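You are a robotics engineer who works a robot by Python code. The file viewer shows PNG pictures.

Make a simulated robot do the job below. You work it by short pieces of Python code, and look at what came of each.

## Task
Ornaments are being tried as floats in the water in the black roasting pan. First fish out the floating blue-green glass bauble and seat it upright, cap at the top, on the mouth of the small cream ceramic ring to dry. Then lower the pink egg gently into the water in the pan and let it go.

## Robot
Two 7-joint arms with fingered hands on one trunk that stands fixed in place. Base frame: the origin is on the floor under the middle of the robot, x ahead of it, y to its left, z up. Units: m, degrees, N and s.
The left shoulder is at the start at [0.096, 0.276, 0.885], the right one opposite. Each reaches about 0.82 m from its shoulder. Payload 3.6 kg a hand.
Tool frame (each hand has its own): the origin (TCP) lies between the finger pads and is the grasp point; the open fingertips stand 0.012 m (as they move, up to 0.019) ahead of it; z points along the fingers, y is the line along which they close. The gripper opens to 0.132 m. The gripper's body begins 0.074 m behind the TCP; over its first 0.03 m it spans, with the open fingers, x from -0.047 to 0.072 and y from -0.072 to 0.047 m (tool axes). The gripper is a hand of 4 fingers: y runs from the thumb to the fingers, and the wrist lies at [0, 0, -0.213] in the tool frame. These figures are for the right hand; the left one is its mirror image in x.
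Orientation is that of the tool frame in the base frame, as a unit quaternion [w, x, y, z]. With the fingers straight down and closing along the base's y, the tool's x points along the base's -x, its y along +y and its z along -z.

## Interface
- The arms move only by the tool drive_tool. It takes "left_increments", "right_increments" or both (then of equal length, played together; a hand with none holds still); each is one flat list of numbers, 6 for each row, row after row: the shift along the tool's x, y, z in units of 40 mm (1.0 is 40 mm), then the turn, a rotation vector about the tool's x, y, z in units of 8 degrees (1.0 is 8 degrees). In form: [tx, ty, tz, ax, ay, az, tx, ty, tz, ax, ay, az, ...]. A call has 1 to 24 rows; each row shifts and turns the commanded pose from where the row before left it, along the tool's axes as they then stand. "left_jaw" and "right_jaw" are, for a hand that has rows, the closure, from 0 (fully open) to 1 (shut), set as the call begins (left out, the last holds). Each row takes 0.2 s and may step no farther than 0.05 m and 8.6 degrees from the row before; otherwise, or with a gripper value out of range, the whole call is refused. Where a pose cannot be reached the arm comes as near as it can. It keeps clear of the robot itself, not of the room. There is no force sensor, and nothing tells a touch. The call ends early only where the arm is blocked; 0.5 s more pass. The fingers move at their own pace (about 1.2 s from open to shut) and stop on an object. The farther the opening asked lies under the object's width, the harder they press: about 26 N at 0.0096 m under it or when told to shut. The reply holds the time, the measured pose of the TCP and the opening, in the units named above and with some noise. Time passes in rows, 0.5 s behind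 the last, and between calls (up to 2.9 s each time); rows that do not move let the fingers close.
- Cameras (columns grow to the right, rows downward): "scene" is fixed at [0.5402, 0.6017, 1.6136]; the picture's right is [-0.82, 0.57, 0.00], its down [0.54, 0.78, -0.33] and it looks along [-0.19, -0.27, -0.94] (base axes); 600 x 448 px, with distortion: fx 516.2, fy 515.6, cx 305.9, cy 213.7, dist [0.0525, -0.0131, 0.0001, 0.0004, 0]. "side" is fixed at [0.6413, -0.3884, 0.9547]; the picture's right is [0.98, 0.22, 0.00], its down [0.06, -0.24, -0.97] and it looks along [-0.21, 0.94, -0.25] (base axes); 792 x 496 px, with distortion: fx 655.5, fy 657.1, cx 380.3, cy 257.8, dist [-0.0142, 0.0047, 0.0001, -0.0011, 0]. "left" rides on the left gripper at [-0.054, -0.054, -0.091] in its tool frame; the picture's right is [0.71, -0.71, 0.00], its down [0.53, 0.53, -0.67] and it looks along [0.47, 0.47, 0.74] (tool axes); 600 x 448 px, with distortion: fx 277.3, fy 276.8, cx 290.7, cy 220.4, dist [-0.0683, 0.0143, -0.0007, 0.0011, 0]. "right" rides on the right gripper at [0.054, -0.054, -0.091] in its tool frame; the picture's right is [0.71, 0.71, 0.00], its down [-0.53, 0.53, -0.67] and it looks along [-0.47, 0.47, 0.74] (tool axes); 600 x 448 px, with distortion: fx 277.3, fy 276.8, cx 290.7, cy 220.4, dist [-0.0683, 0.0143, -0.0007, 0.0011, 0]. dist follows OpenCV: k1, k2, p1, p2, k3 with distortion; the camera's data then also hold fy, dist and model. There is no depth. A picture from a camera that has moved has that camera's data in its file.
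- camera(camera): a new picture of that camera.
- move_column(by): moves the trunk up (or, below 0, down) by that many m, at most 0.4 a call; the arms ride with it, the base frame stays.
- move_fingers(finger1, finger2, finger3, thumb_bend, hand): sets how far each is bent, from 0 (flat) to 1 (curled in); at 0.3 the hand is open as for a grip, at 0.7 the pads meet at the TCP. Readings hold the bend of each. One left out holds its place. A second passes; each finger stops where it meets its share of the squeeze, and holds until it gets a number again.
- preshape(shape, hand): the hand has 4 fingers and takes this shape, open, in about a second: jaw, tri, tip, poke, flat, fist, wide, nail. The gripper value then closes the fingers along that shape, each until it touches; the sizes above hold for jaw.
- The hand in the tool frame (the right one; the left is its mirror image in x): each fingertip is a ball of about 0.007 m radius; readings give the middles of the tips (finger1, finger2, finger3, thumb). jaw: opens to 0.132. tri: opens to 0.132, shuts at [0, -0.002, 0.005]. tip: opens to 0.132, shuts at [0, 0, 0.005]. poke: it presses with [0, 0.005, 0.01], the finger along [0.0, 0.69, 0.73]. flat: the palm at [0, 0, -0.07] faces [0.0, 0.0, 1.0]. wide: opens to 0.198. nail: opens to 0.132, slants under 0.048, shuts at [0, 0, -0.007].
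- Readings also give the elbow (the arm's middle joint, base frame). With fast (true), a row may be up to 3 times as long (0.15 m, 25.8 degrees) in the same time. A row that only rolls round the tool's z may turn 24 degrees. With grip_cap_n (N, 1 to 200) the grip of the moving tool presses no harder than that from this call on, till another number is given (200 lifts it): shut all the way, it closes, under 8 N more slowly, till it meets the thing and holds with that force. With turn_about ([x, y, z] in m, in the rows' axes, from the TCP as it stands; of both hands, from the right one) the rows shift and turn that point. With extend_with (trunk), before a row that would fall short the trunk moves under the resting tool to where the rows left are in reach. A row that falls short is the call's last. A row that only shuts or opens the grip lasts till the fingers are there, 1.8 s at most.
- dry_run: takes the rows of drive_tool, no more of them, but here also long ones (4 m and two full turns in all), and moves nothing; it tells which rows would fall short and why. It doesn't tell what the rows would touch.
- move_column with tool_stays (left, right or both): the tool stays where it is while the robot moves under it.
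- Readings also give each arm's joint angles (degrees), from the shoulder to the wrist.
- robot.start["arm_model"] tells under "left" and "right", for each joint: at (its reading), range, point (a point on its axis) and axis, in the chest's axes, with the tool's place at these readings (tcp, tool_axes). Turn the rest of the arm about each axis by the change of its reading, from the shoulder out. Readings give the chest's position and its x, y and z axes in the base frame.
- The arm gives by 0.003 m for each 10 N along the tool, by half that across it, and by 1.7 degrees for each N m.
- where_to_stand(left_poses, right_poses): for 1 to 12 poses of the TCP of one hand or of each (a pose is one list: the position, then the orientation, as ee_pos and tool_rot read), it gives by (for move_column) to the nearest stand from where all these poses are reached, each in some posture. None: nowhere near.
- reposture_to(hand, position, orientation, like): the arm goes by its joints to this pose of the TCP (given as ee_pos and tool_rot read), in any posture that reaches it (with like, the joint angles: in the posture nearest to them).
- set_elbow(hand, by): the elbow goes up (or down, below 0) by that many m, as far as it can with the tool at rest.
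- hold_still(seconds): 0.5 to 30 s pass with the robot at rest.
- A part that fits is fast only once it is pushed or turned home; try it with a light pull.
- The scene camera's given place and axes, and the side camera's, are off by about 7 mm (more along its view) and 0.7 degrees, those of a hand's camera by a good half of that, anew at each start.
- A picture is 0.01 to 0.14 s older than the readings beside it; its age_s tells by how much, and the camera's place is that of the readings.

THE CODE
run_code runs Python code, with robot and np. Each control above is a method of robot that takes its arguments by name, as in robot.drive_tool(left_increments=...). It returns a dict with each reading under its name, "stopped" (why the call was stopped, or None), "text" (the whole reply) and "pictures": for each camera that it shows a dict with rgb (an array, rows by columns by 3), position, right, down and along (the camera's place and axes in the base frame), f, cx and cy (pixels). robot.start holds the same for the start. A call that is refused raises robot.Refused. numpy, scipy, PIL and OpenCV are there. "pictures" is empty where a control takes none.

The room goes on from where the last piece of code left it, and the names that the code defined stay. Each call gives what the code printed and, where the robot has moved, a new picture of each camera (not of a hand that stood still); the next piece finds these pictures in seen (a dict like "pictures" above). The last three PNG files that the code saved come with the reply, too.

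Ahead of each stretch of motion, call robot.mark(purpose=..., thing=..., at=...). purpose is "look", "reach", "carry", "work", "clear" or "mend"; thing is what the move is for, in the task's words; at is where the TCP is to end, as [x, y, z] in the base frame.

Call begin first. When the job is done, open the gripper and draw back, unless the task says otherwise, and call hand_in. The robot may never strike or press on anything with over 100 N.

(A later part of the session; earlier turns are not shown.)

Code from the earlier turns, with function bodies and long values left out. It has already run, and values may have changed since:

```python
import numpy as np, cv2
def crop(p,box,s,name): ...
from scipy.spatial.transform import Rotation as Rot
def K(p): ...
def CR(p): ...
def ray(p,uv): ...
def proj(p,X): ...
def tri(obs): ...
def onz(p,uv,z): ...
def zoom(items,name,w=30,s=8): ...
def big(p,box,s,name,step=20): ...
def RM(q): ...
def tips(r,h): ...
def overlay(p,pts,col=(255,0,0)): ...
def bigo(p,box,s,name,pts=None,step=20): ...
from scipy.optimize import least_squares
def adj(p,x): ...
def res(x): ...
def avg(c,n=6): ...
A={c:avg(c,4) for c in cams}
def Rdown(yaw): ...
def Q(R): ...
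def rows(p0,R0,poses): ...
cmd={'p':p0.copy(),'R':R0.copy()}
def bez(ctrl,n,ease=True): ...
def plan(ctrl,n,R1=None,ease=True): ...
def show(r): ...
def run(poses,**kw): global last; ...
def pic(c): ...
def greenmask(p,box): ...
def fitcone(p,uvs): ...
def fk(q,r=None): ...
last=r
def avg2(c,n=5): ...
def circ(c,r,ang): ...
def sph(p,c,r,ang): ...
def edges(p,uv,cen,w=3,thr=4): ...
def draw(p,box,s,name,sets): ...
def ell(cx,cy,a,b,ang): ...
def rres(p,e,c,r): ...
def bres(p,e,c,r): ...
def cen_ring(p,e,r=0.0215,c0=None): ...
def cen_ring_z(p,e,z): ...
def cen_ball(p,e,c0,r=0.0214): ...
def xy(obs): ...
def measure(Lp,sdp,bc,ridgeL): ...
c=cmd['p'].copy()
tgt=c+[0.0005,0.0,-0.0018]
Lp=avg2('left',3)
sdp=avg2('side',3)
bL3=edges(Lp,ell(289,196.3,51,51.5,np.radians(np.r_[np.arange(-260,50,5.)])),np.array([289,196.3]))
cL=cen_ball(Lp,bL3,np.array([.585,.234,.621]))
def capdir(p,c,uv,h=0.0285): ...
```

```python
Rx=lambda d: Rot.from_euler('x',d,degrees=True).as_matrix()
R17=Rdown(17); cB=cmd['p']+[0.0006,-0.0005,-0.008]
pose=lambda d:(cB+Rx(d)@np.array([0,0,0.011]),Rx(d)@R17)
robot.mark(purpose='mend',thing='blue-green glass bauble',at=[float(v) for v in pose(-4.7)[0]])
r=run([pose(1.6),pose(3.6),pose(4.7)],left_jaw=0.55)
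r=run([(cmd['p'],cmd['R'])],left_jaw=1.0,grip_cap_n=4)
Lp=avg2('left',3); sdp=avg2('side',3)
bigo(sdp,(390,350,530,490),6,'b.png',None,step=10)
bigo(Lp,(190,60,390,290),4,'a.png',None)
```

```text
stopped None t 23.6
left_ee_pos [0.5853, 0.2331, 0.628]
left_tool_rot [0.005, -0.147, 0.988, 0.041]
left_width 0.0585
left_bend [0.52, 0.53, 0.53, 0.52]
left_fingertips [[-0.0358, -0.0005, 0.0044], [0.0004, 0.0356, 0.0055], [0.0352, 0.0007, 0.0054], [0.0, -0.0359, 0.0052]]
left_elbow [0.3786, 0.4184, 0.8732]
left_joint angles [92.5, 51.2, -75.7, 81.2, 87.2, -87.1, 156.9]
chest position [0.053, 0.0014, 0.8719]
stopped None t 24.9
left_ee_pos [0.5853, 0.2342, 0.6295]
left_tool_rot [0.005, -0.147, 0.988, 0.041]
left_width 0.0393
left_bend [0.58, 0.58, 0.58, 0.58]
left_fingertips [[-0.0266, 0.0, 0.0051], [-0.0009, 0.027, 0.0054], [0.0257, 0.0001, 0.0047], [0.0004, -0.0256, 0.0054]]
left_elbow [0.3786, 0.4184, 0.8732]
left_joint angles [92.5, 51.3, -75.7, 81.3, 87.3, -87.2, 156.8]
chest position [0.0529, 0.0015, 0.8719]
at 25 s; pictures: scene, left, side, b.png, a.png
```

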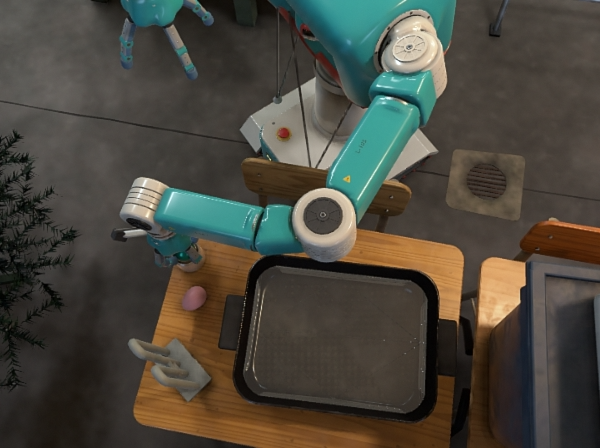

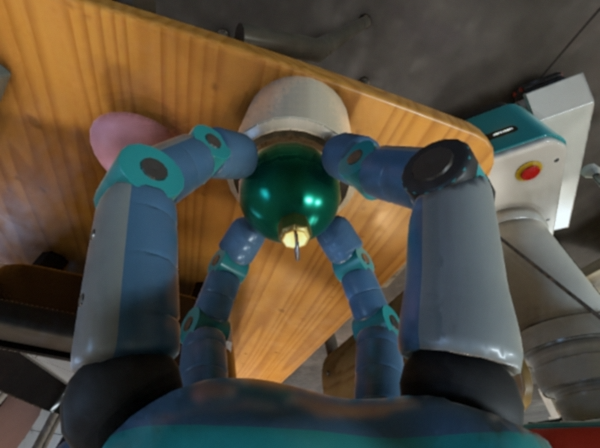

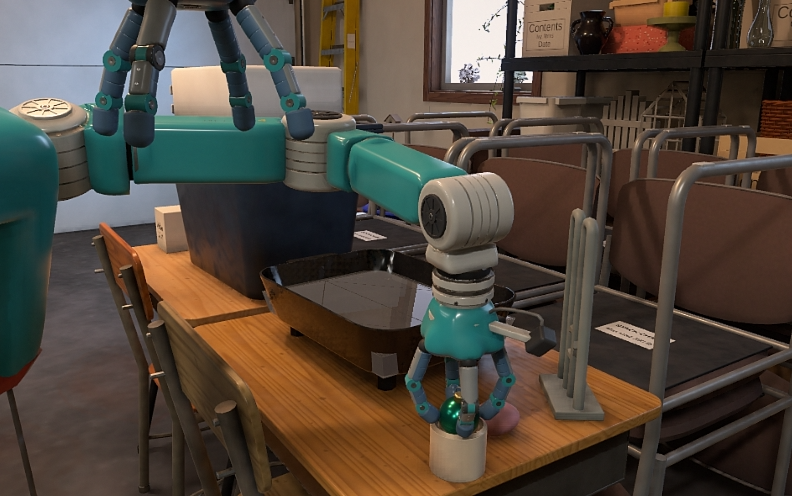

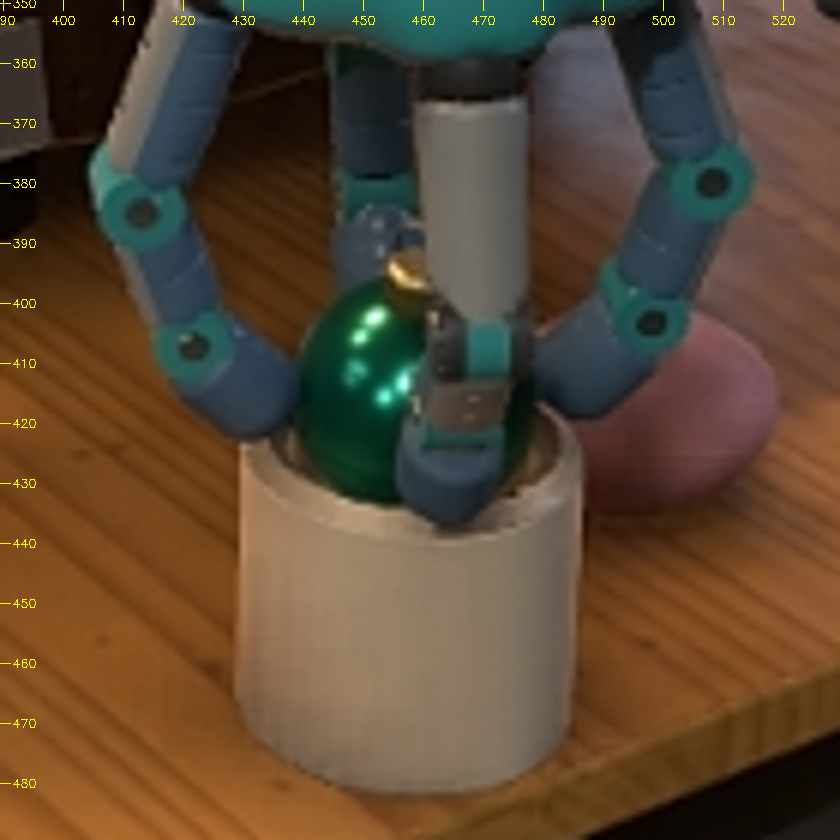

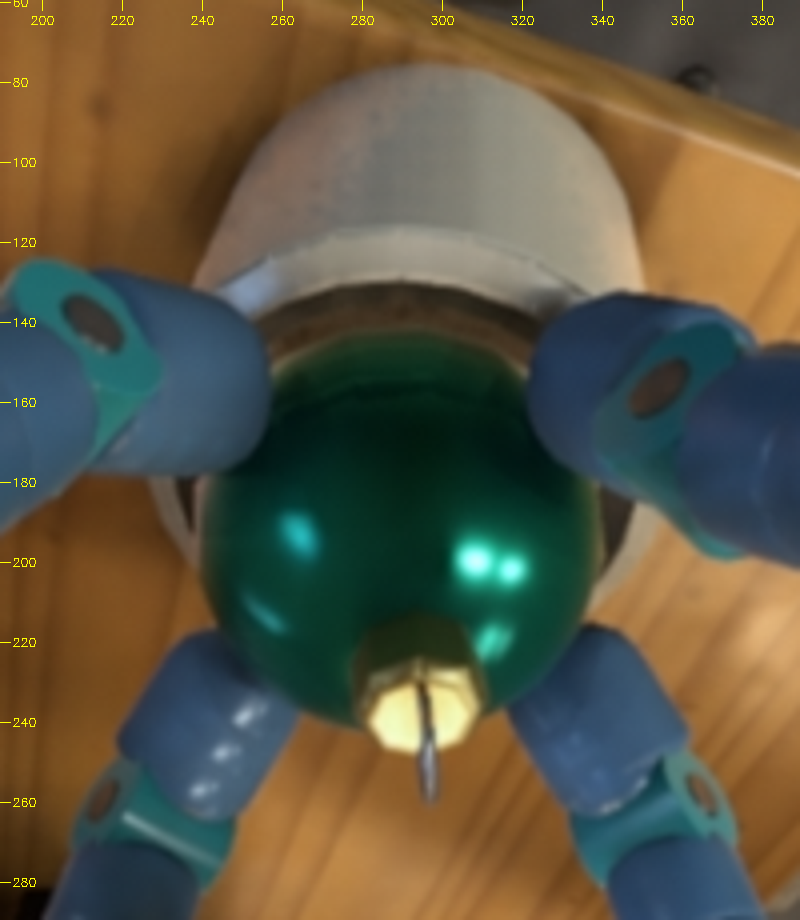

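```python
r=run([pose(d) for d in (3.5,1.3,-1.3,-3.5,-4.7)])
Lp=avg2('left',3); sdp=avg2('side',3)
bigo(sdp,(390,350,530,490),6,'b.png',None,step=10)
bigo(Lp,(190,60,390,290),4,'a.png',None)
b4=edges(Lp,ell(289.3,192.5,50,50.5,np.radians(np.r_[np.arange(-118,-60,4.),np.arange(-10,20,4.),np.arange(160,190,4.),np.arange(105,122,4.),np.arange(62,70,4.)])),np.array([289.3,192.5]))
cL=cen_ball(Lp,b4,np.array([.585,.234,.621])); print(cL,proj(Lp,cL))
for h in (0.027,0.0285): print(h,capdir(Lp,cL,(295.3,237.5),h))
```

```text
stopped None t 26.4
left_ee_pos [0.5848, 0.2346, 0.6293]
left_tool_rot [-0.003, -0.148, 0.988, -0.037]
left_width 0.0409
left_bend [0.58, 0.58, 0.58, 0.58]
left_fingertips [[-0.0266, 0.0, 0.0051], [-0.0009, 0.027, 0.0054], [0.0257, 0.0001, 0.0047], [0.0004, -0.0256, 0.0054]]
left_elbow [0.3649, 0.4376, 0.8703]
left_joint angles [88.7, 55.1, -71.4, 82.4, 91.3, -82.1, 152.8]
chest position [0.0529, 0.0015, 0.8719]
[0.5874 0.232  0.6238] [[288.9494 192.9445]]
0.027 (array([-0.0267, -0.0083,  0.9996]), np.float64(1.60246084259898))
0.0285 (array([ 0.0208, -0.0271,  0.9994]), np.float64(1.960114746352002))
at 26 s; pictures: scene, left, side, b.png, a.png
```

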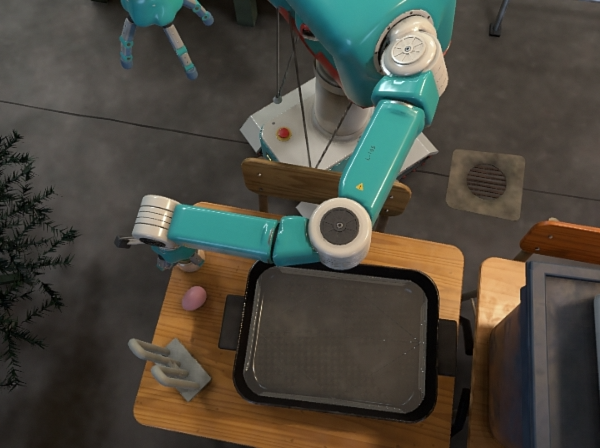

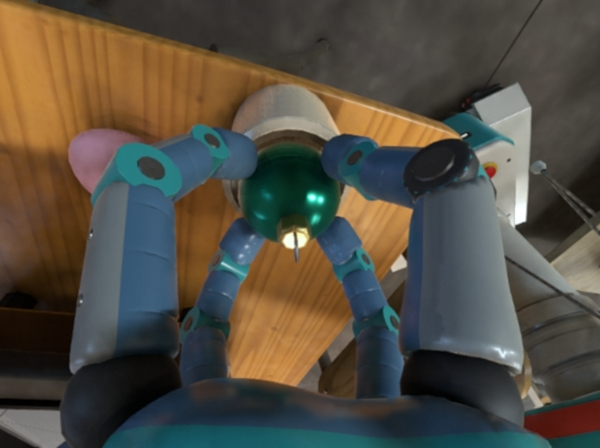

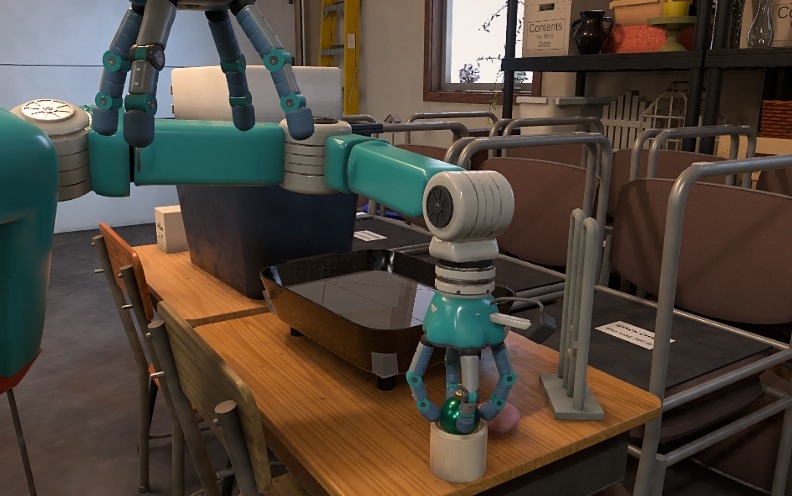

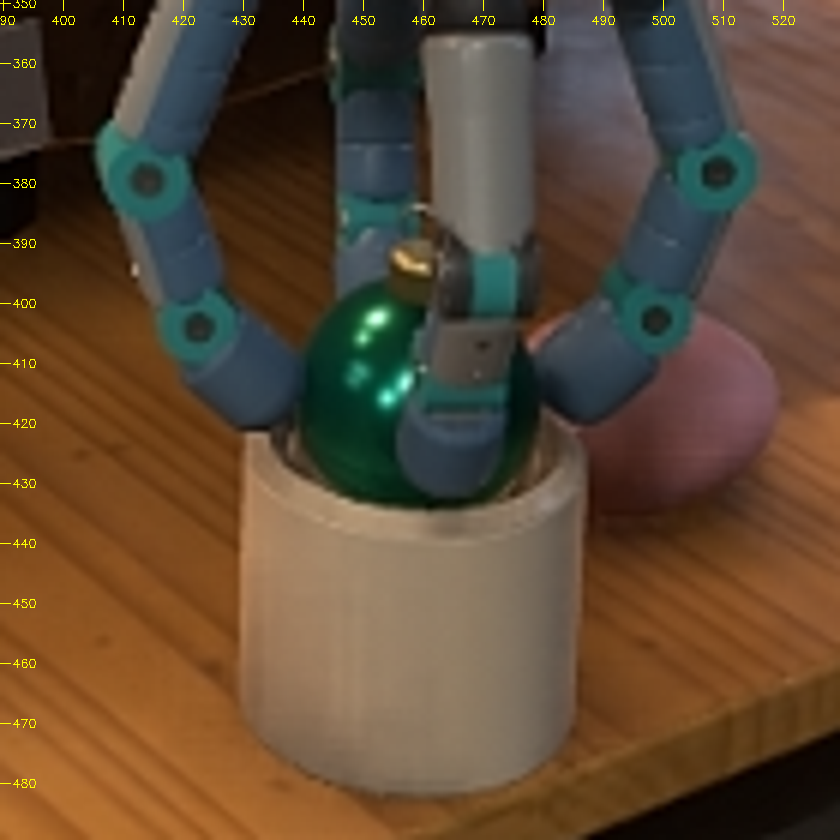

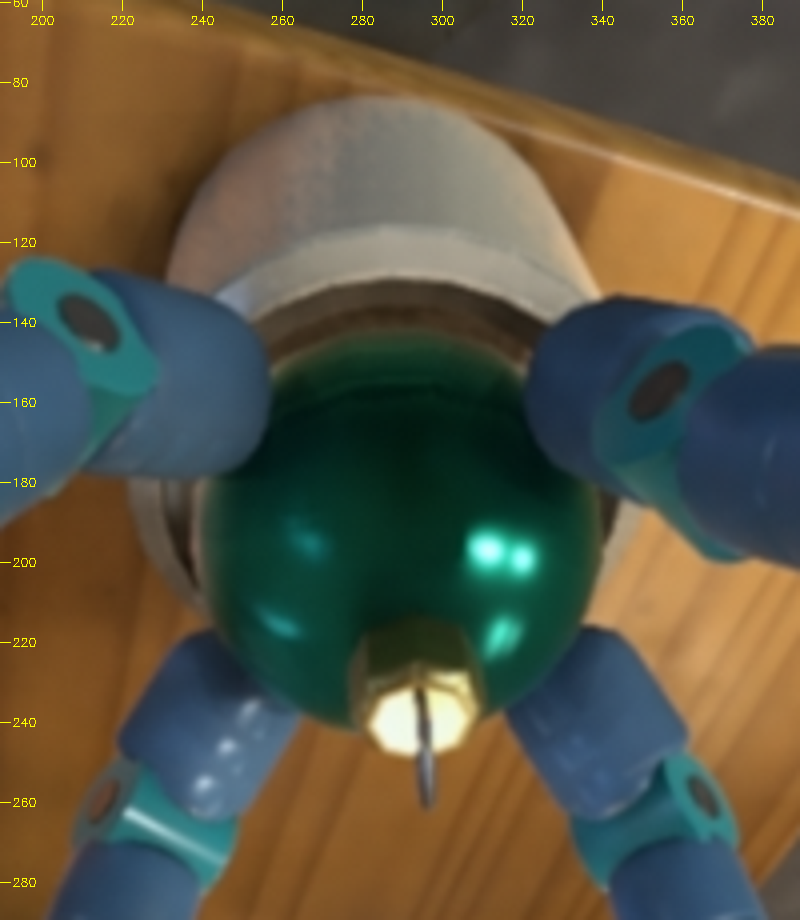

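```python
robot.mark(purpose='clear',thing='blue-green glass bauble',at=[0.585,0.235,0.685])
r=run([(cmd['p'],cmd['R'])],left_jaw=0.41)
Lp=avg2('left',3); sdp=avg2('side',3)
bigo(sdp,(390,350,530,490),6,'b.png',None,step=10)
bigo(Lp,(190,60,390,290),4,'a.png',None)
b4=edges(Lp,ell(289.3,192.5,50,50.5,np.radians(np.r_[np.arange(-250,55,5.)])),np.array([289.3,192.5]),w=4)
cL=cen_ball(Lp,b4,np.array([.585,.234,.621])); print(cL,proj(Lp,cL))
# egg outline from the fixed cameras (start pictures)
def pink(p,box):
    a=p['rgb'].astype(float); g=(a[...,2]-0.78*a[...,1])/(a.sum(2)+15); h=(a[...,0]-a[...,1])/(a.sum(2)+15)
    m=np.zeros(g.shape,np.uint8); sl=np.s_[box[1]:box[3],box[0]:box[2]]; m[sl]=((g>0.045)&(h>0.05))[sl]
    return max(cv2.findContours(m,cv2.RETR_EXTERNAL,cv2.CHAIN_APPROX_NONE)[0],key=len)[:,0]
cs=pink(A['scene'],(175,280,212,316)); X=np.array([onz(A['scene'],q.astype(float),0.582) for q in cs])
print(cv2.fitEllipse((X[:,:2]*1000).astype(np.float32)))
```

```text
stopped None t 27.7
left_ee_pos [0.5851, 0.2359, 0.63]
left_tool_rot [-0.003, -0.148, 0.988, -0.037]
left_width 0.0769
left_bend [0.47, 0.47, 0.47, 0.47]
left_fingertips [[-0.0451, -0.0002, 0.005], [0.0005, 0.0454, 0.0063], [0.0449, 0.0003, 0.004], [0.0004, -0.0448, 0.0037]]
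left_elbow [0.3649, 0.4376, 0.8703]
left_joint angles [88.7, 55.2, -71.4, 82.5, 91.3, -82.2, 152.9]
chest position [0.0529, 0.0015, 0.8719]
[0.5883 0.2322 0.6229] [[289.5908 192.7514]]
((622.2175903320312, 314.4073791503906), (36.532928466796875, 48.813053131103516), 119.55909729003906)
at 28 s; pictures: scene, left, side, b.png, a.png
```

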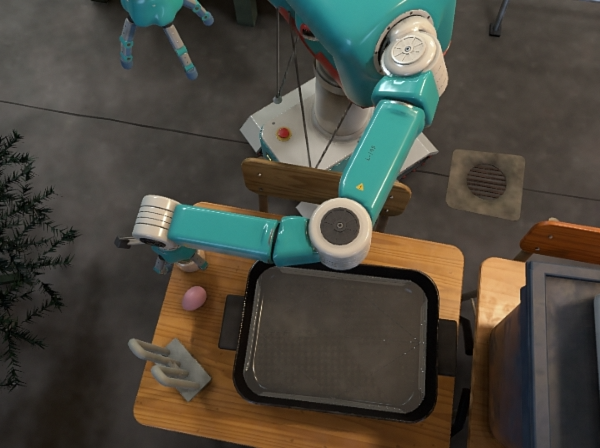

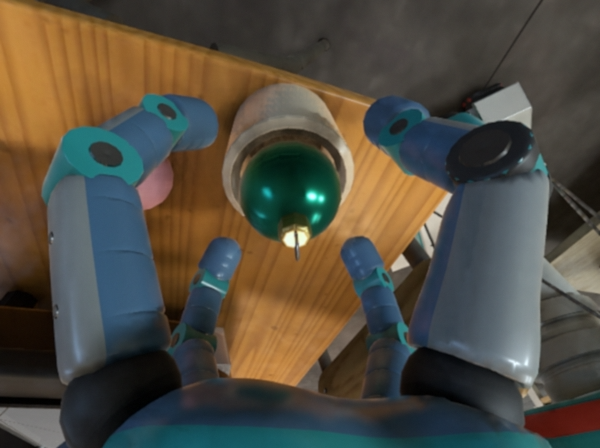

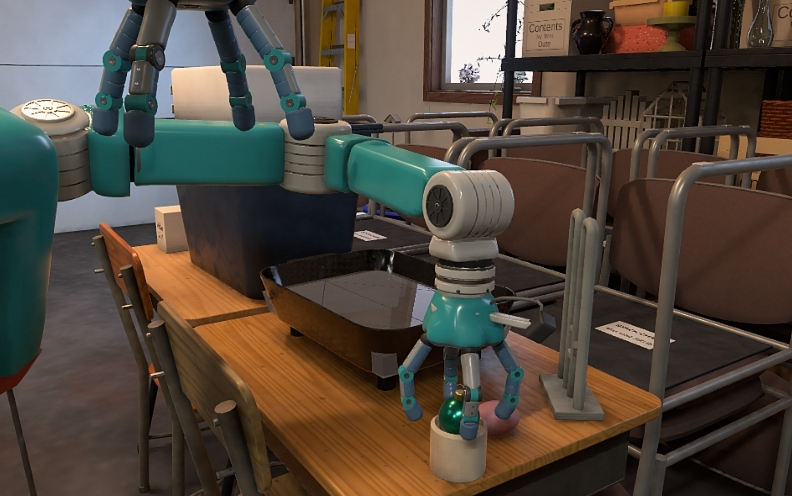

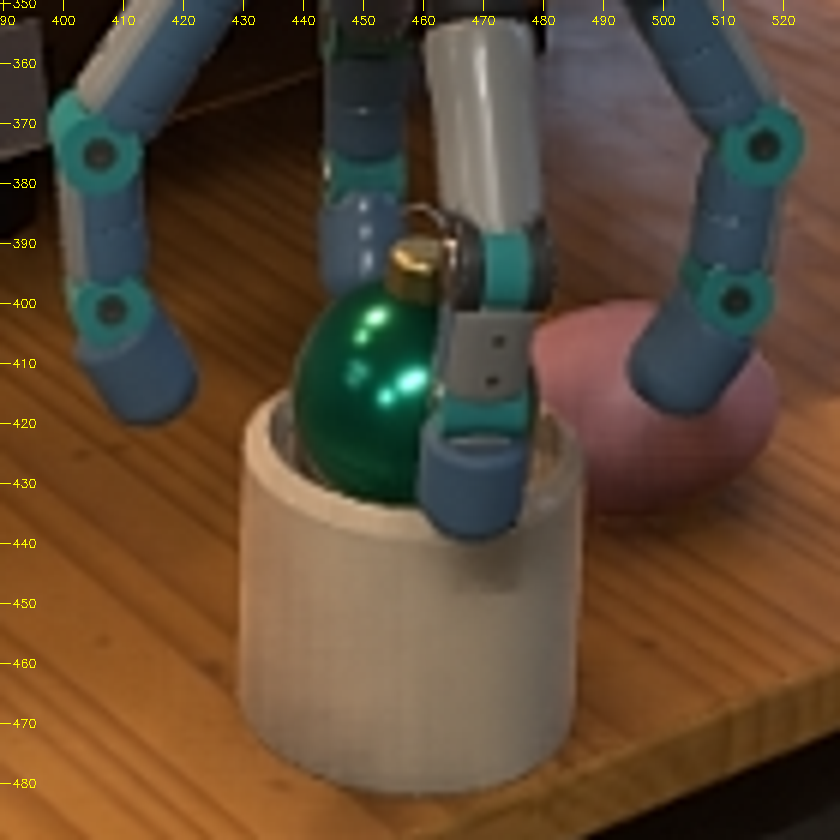

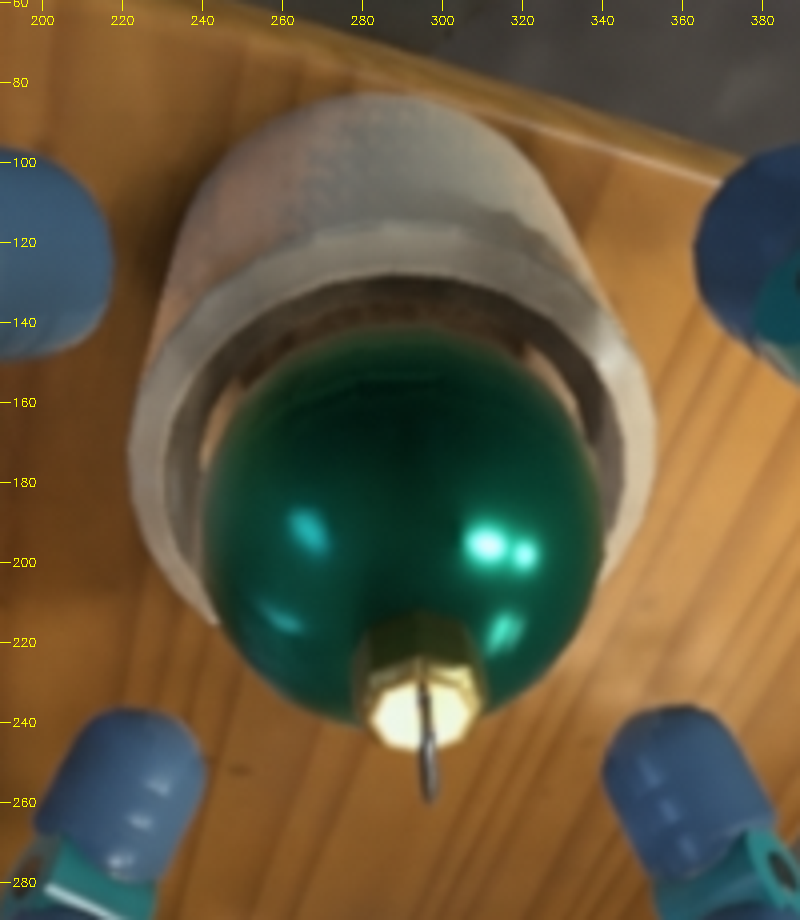

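```python
E=np.array([0.6215,0.3155,0.582])
c=cmd['p'].copy()
robot.mark(purpose='reach',thing='pink egg',at=[0.6215,0.3155,0.586])
ps=plan([[c[0],c[1],0.70],[c[0]+0.002,c[1]+0.005,0.715],[E[0],E[1],0.715],[E[0],E[1],0.662]],10,Rdown(22))
for p,_ in ps: print(p)
r=run(ps)
Lp=avg2('left',3); sdp=avg2('side',3)
bigo(sdp,(390,280,620,490),4,'b.png',tips(last,'left'),step=10)
bigo(Lp,(190,40,390,290),4,'a.png',[E])
```

```text
[0.5848 0.2357 0.64  ]
[0.585  0.2361 0.654 ]
[0.5858 0.2381 0.6717]
[0.589  0.245  0.6905]
[0.5964 0.2612 0.7023]
[0.6054 0.2808 0.7029]
[0.6134 0.298  0.6957]
[0.6188 0.3097 0.6835]
[0.6211 0.3147 0.6708]
[0.6215 0.3155 0.662 ]
stopped None t 30.2
left_ee_pos [0.6206, 0.3142, 0.6606]
left_tool_rot [0.001, -0.191, 0.982, 0.002]
left_width 0.0772
left_bend [0.47, 0.46, 0.47, 0.47]
left_fingertips [[-0.0451, -0.0002, 0.005], [-0.0002, 0.0453, 0.0058], [0.0449, 0.0003, 0.004], [0.0004, -0.0448, 0.0037]]
left_elbow [0.3601, 0.4442, 0.8868]
left_joint angles [91.2, 57.2, -71.0, 69.9, 91.2, -87.8, 144.3]
chest position [0.0543, 0.0003, 0.8744]
at 30 s; pictures: scene, left, side, b.png, a.png
```

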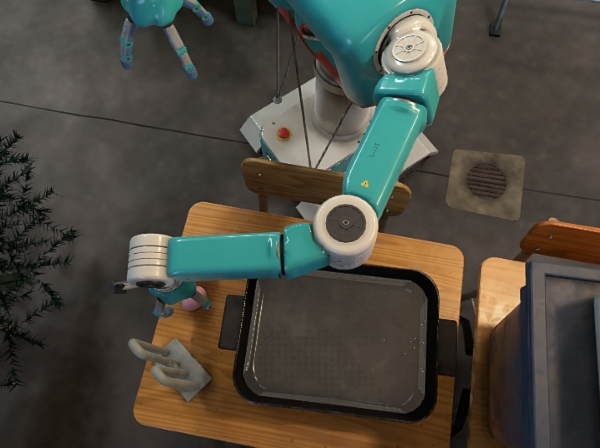

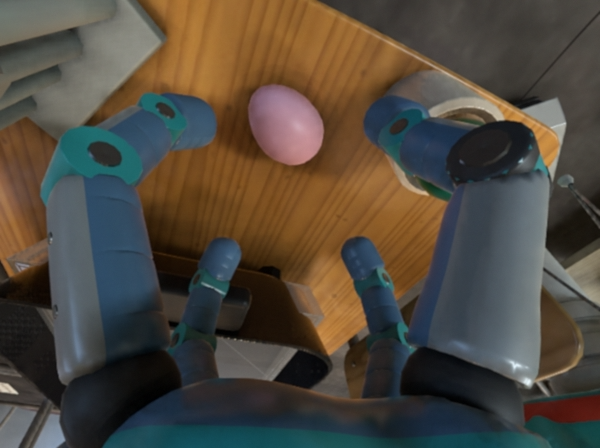

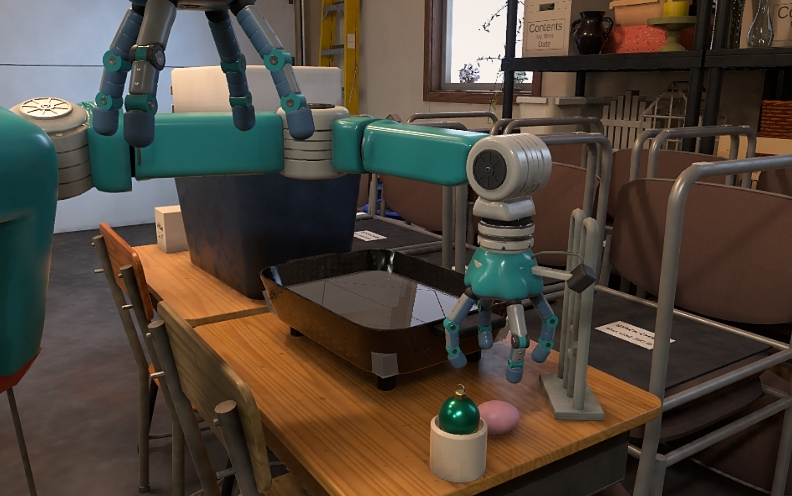

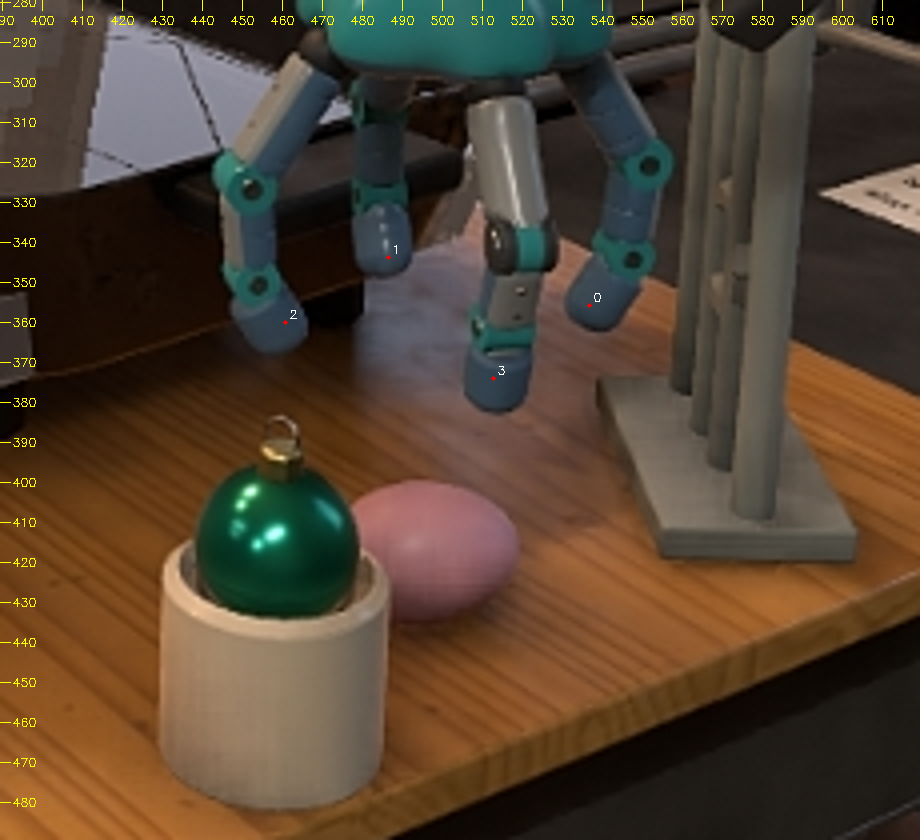

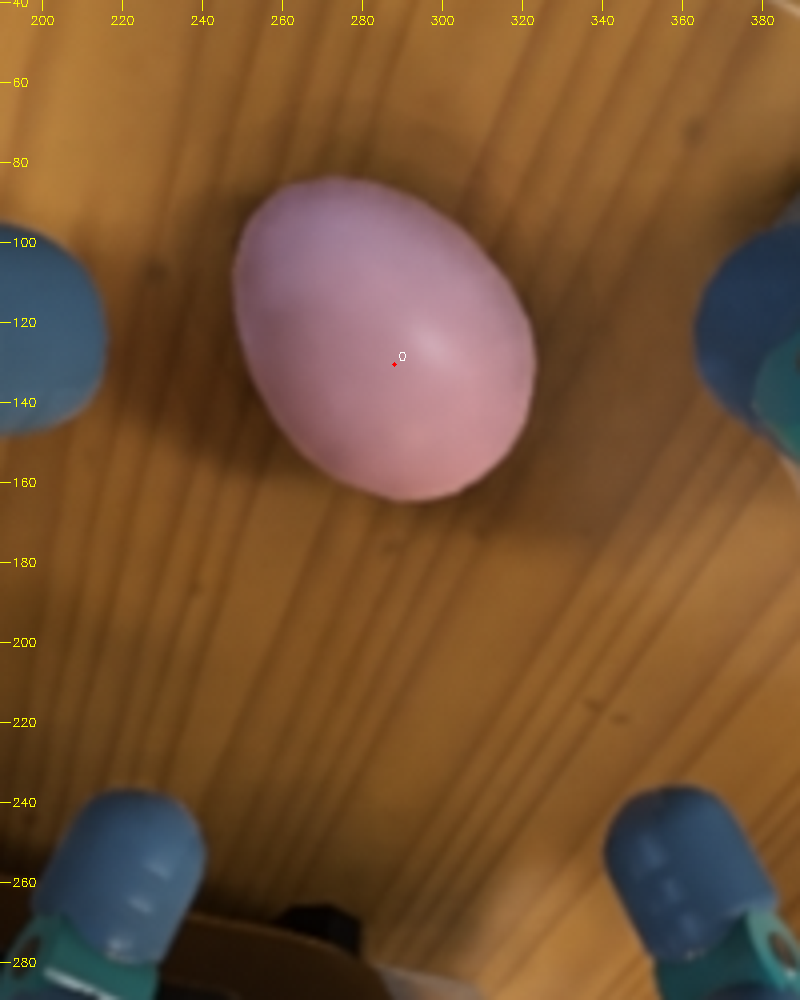

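```python
th=np.radians(np.arange(0,360,6.)); a0=np.radians(52)
g=np.array([285.8,124.3])+np.c_[44*np.cos(th),33.3*np.sin(th)]@np.array([[np.cos(a0),np.sin(a0)],[-np.sin(a0),np.cos(a0)]])
eE=edges(Lp,g,np.array([285.8,124.3]),w=5,thr=2)
eE2=edges(sdp,ell(496.5,417.2,22.5,17.7,np.radians(np.arange(-130,110,6.))),np.array([496.5,417.2]),w=2,thr=2)
def eres(p,e,x):
    c=x[:3];Rm=Rot.from_euler('z',x[3]).as_matrix();Mi=np.diag([1/x[4],1/x[5],1/x[5]])@Rm.T
    o=Mi@(p['position']-c);D=np.array([Mi@ray(p,q)[1] for q in e]);D/=np.linalg.norm(D,axis=1)[:,None]
    return (np.linalg.norm(np.cross(o,D),axis=1)-1)*22
o3=least_squares(lambda x:np.r_[eres(Lp,eE,x),eres(sdp,eE2,x)],np.r_[E,.3,.027,.02],loss='soft_l1',f_scale=.5); print(o3.x,np.degrees(o3.x[3]),o3.fun.std())
print(tri([(Lp,(285.8,124.3)),(sdp,(496.5,417.2))]), xy([(Lp,onz(Lp,(285.8,124.3),.582)),(sdp,onz(sdp,(496.5,417.2),.582))]))
draw(Lp,(230,70,340,180),6,'a.png',[(eE,(255,0,0))])
```

```text
[0.6233 0.3158 0.5803 0.2686 0.0265 0.0209] 15.388996757618054 1.4639626166679764
(array([0.6232, 0.3159, 0.5804]), [0.002, 0.002]) [0.6213 0.3173]
at 30 s; pictures: a.png
```

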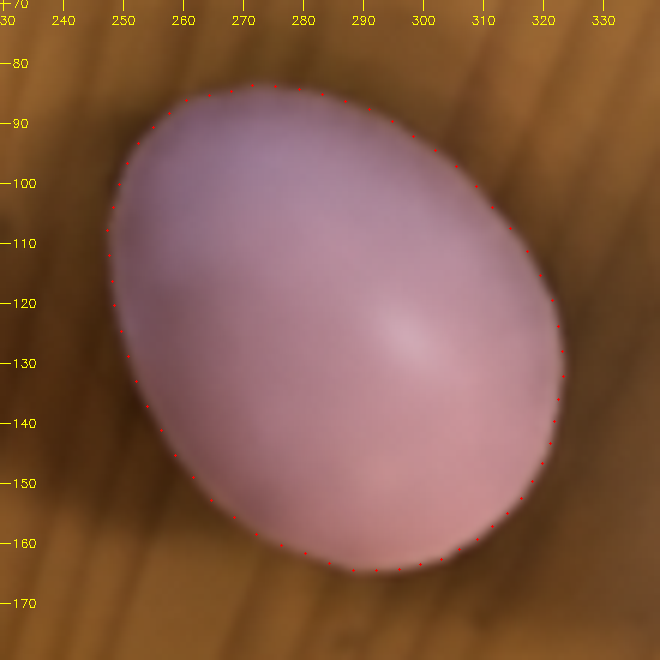

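```python
r=run(plan([[0.622,0.317,0.62],[0.622,0.317,0.5835]],6,Rdown(15)))
Lp=avg2('left',2); sdp=avg2('side',2)
bigo(sdp,(410,330,600,490),5,'b.png',tips(last,'left'),step=10)
bigo(Lp,(170,80,410,300),4,'a.png',None)
```

```text
stopped None t 31.9
left_ee_pos [0.6226, 0.3161, 0.5814]
left_tool_rot [-0.001, -0.13, 0.992, -0.002]
left_width 0.0772
left_bend [0.47, 0.46, 0.47, 0.47]
left_fingertips [[-0.0451, -0.0002, 0.005], [-0.0002, 0.0453, 0.0058], [0.0449, 0.0003, 0.004], [0.0004, -0.0448, 0.0037]]
left_elbow [0.3624, 0.441, 0.8479]
left_joint angles [85.6, 54.0, -74.1, 66.9, 89.1, -79.5, 136.0]
chest position [0.0537, -0.0003, 0.8711]
at 32 s; pictures: scene, left, side, b.png, a.png
```

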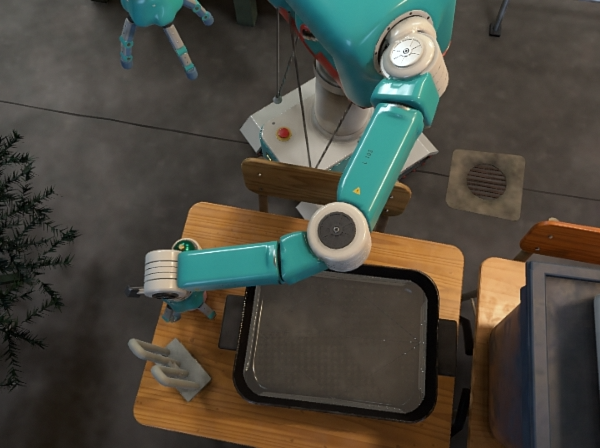

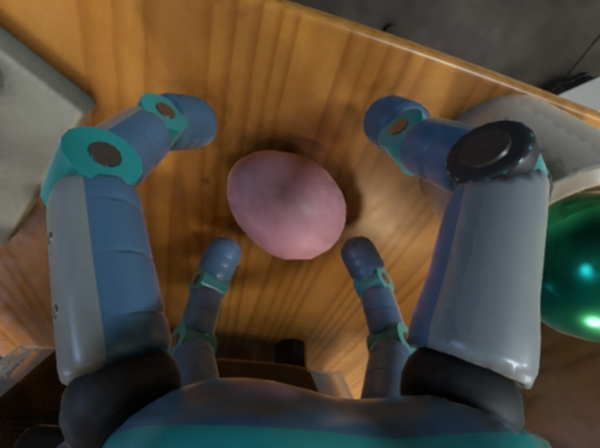

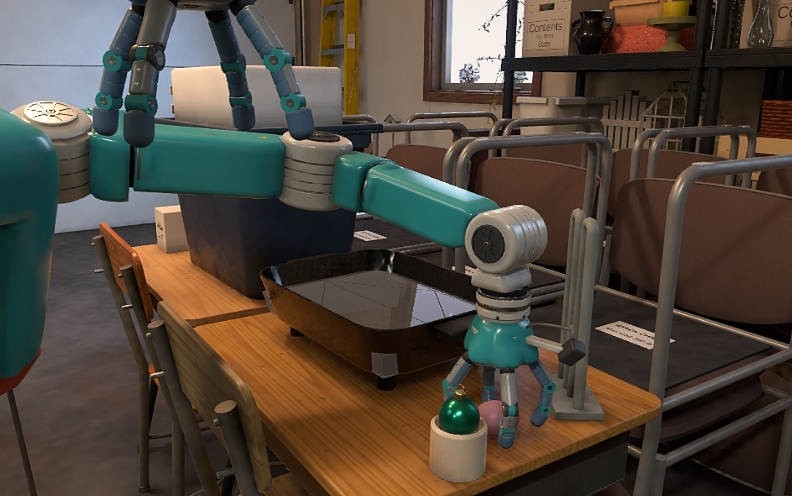

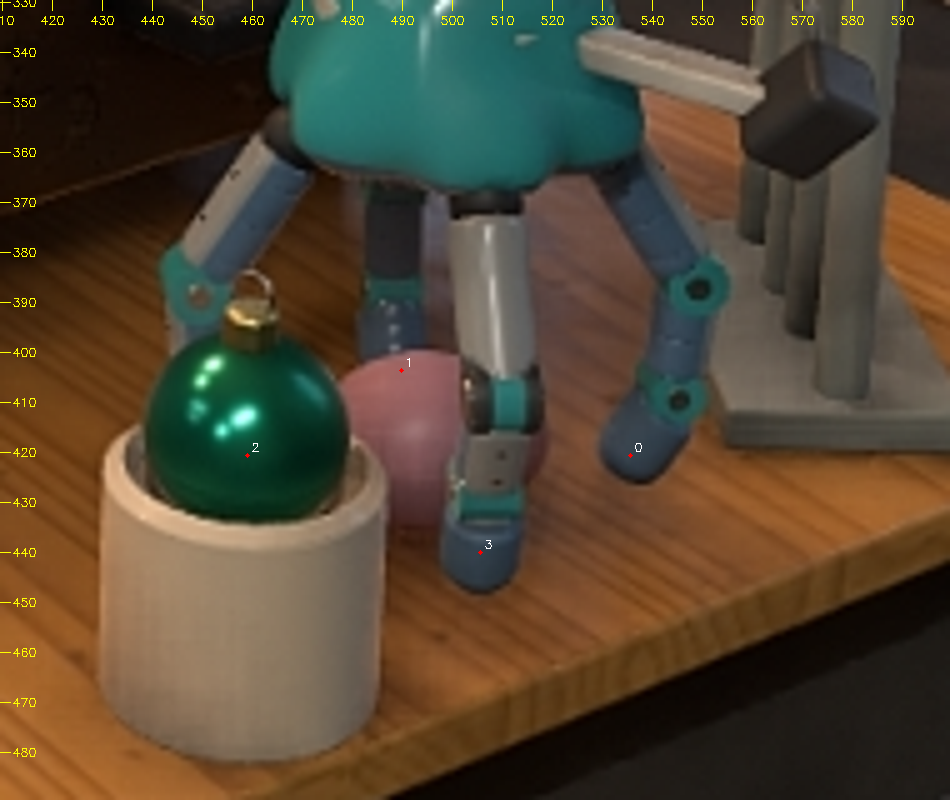

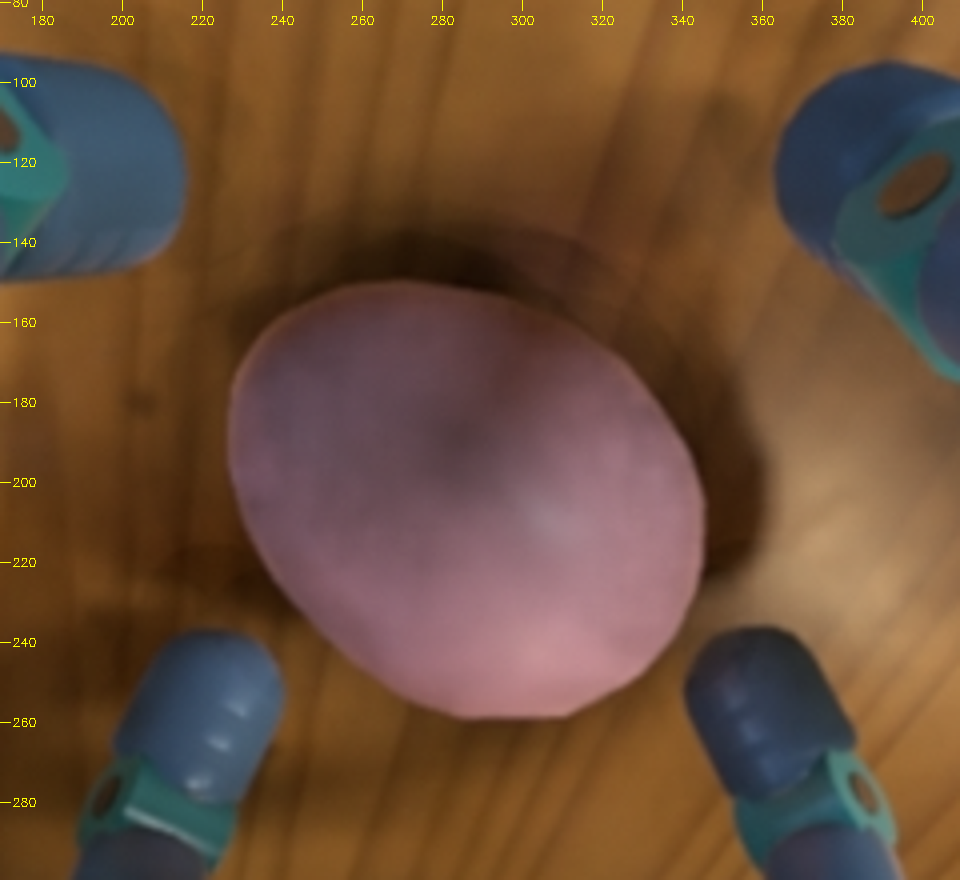

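```python
r=run([(cmd['p'],cmd['R'])],left_jaw=1.0,grip_cap_n=5)
Lp=avg2('left',2)
bigo(Lp,(170,80,410,300),4,'a.png',None)
```

```text
stopped None t 34.1
left_ee_pos [0.6226, 0.3161, 0.5809]
left_tool_rot [0.0, -0.13, 0.991, -0.002]
left_width 0.0396
left_bend [0.55, 0.6, 0.56, 0.6]
left_fingertips [[-0.0314, 0.0004, 0.0051], [0.0003, 0.0222, 0.0048], [0.0303, 0.0001, 0.0053], [0.0004, -0.0227, 0.005]]
left_elbow [0.3624, 0.441, 0.8479]
left_joint angles [85.6, 54.1, -74.1, 67.0, 89.1, -79.5, 136.0]
chest position [0.0537, -0.0003, 0.8711]
at 34 s; pictures: scene, left, side, a.png
```

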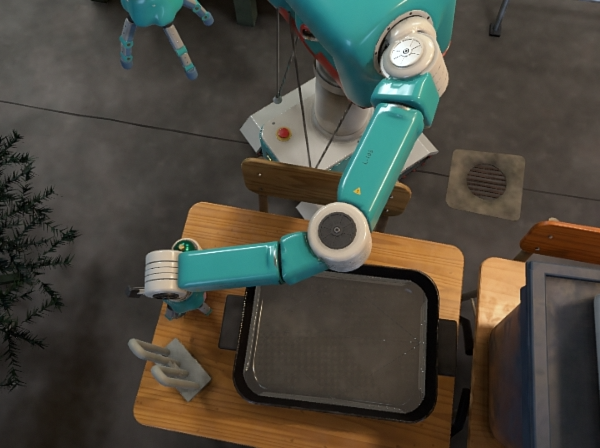

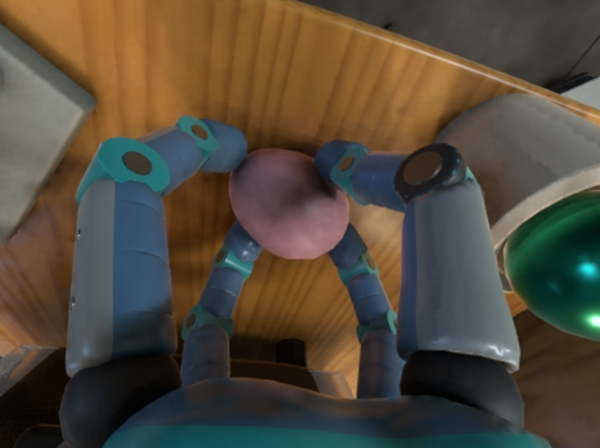

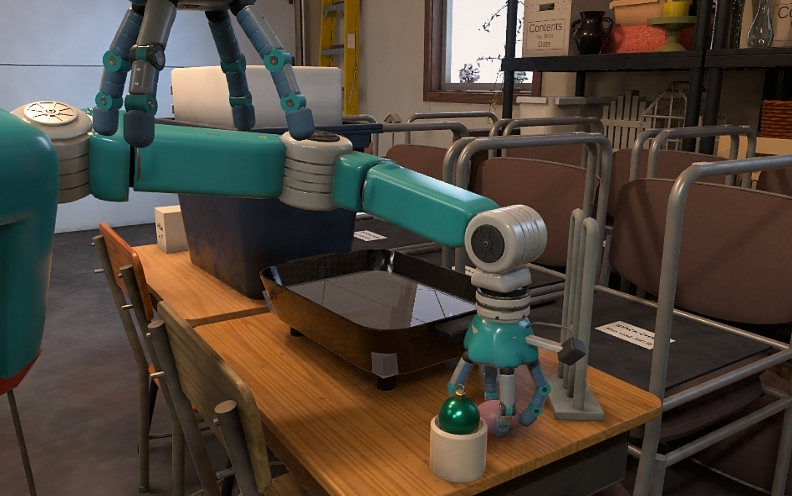

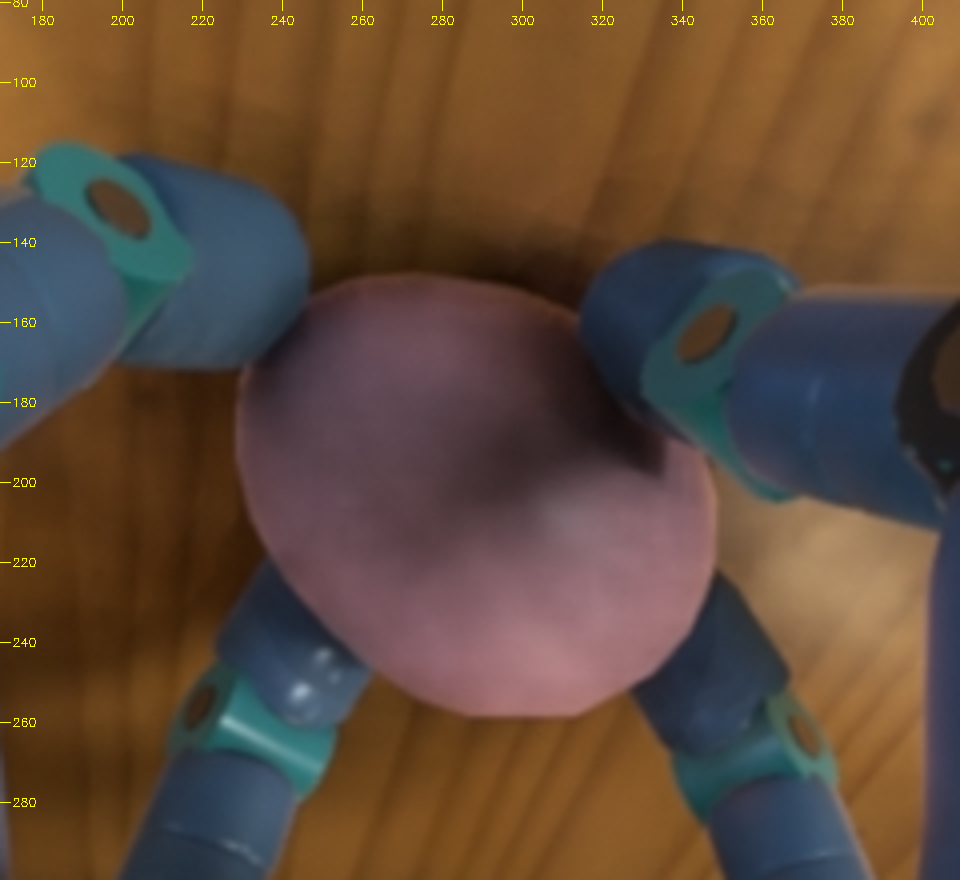

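```python
c=cmd['p'].copy(); D=np.array([0.517,0.511])
ps=plan([[c[0],c[1],0.70],[c[0]-0.003,c[1]+0.002,0.765],[0.545,0.43,0.75],[D[0],D[1],0.745],[D[0],D[1],0.682]],14,Rdown(4))
nrm=np.array([-0.758,0.652]); h=np.array([0.508,0.36])
ok=True
for p,_ in ps:
    d=(p[:2]-h)@nrm
    if -0.04-0.045<d<0.045 and p[2]<0.70: ok=False
    print(p,round(d,3))
dr=robot.dry_run(left_increments=rows(cmd['p'],cmd['R'],ps))['text']; print(ok,dr)
if ok and 'every row' in dr:
    robot.mark(purpose='carry',thing='pink egg',at=[0.517,0.511,0.628])
    r=run(ps)
    print(fk(r['left_joint angles'])[0])
```

```text
[0.622 0.317 0.596] -0.114
[0.6218 0.3172 0.6147] -0.114
[0.621  0.3183 0.6385] -0.113
[0.6186 0.3217 0.6661] -0.109
[0.6126 0.3308 0.6952] -0.098
[0.6011 0.3491 0.7199] -0.078
[0.5854 0.3753 0.7349] -0.049
[0.5688 0.4044 0.7409] -0.017
[0.5531 0.4336 0.7405] 0.014
[0.5393 0.4609 0.7353] 0.042
[0.5281 0.4845 0.7254] 0.066
[0.5207 0.5016 0.7108] 0.083
[0.5175 0.5096 0.6944] 0.09
[0.517 0.511 0.682] 0.092
True every row is in reach
left fingertips at the last pose, as now bent (base frame): [[0.549, 0.512, 0.675], [0.515, 0.533, 0.675], [0.487, 0.508, 0.675], [0.519, 0.487, 0.675]]
stopped None t 37.3
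left_ee_pos [0.518, 0.5096, 0.6801]
left_tool_rot [0.0, -0.038, 0.999, 0.0]
left_width 0.0394
left_bend [0.55, 0.6, 0.56, 0.6]
left_fingertips [[-0.0314, 0.0004, 0.0051], [0.0003, 0.0222, 0.0048], [0.0303, 0.0001, 0.0053], [0.0004, -0.0227, 0.005]]
left_elbow [0.2312, 0.5576, 0.924]
left_joint angles [79.5, 88.7, -68.1, 84.8, 98.7, -83.8, 109.4]
chest position [0.0527, 0.0004, 0.875]
[[0.0711 0.2149 0.8716]
 [0.0942 0.2782 0.882 ]
 [0.1277 0.3645 0.8952]
 [0.2329 0.5562 0.9226]
 [0.3293 0.5602 0.917 ]
 [0.5174 0.5099 0.8957]
 [0.5174 0.51   0.8406]
 [0.5173 0.5102 0.6828]]
at 37 s; pictures: scene, left, side
```

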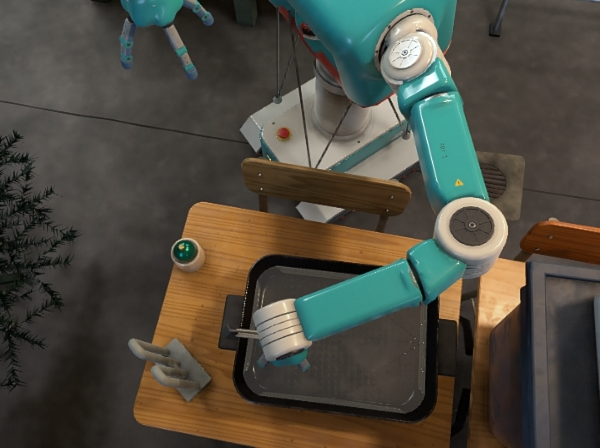

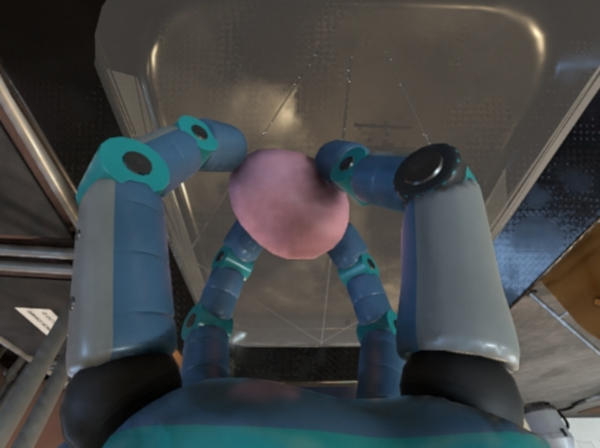

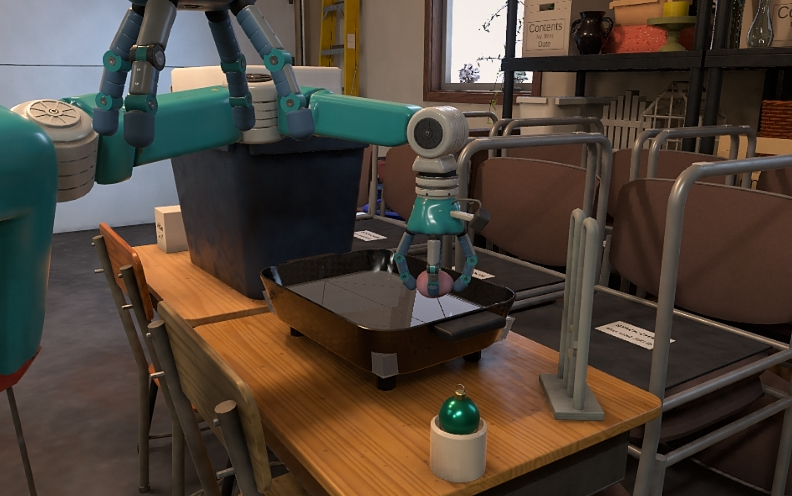

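```python
r=run(plan([[D[0],D[1],0.628]],9))
Lp=avg2('left',2); sdp=avg2('side',2)
bigo(sdp,(370,230,520,350),7,'b.png',tips(last,'left'),step=10)
```

```text
stopped None t 39.5
left_ee_pos [0.5176, 0.5101, 0.6267]
left_tool_rot [-0.001, -0.034, 0.999, 0.001]
left_width 0.0394
left_bend [0.55, 0.6, 0.56, 0.6]
left_fingertips [[-0.0314, 0.0004, 0.0051], [0.0003, 0.0222, 0.0048], [0.0303, 0.0001, 0.0053], [0.0004, -0.0227, 0.005]]
left_elbow [0.2381, 0.5559, 0.9076]
left_joint angles [75.2, 86.2, -71.4, 84.1, 97.2, -76.3, 108.9]
chest position [0.0516, 0.0003, 0.8765]
at 39 s; pictures: scene, left, side, b.png
```

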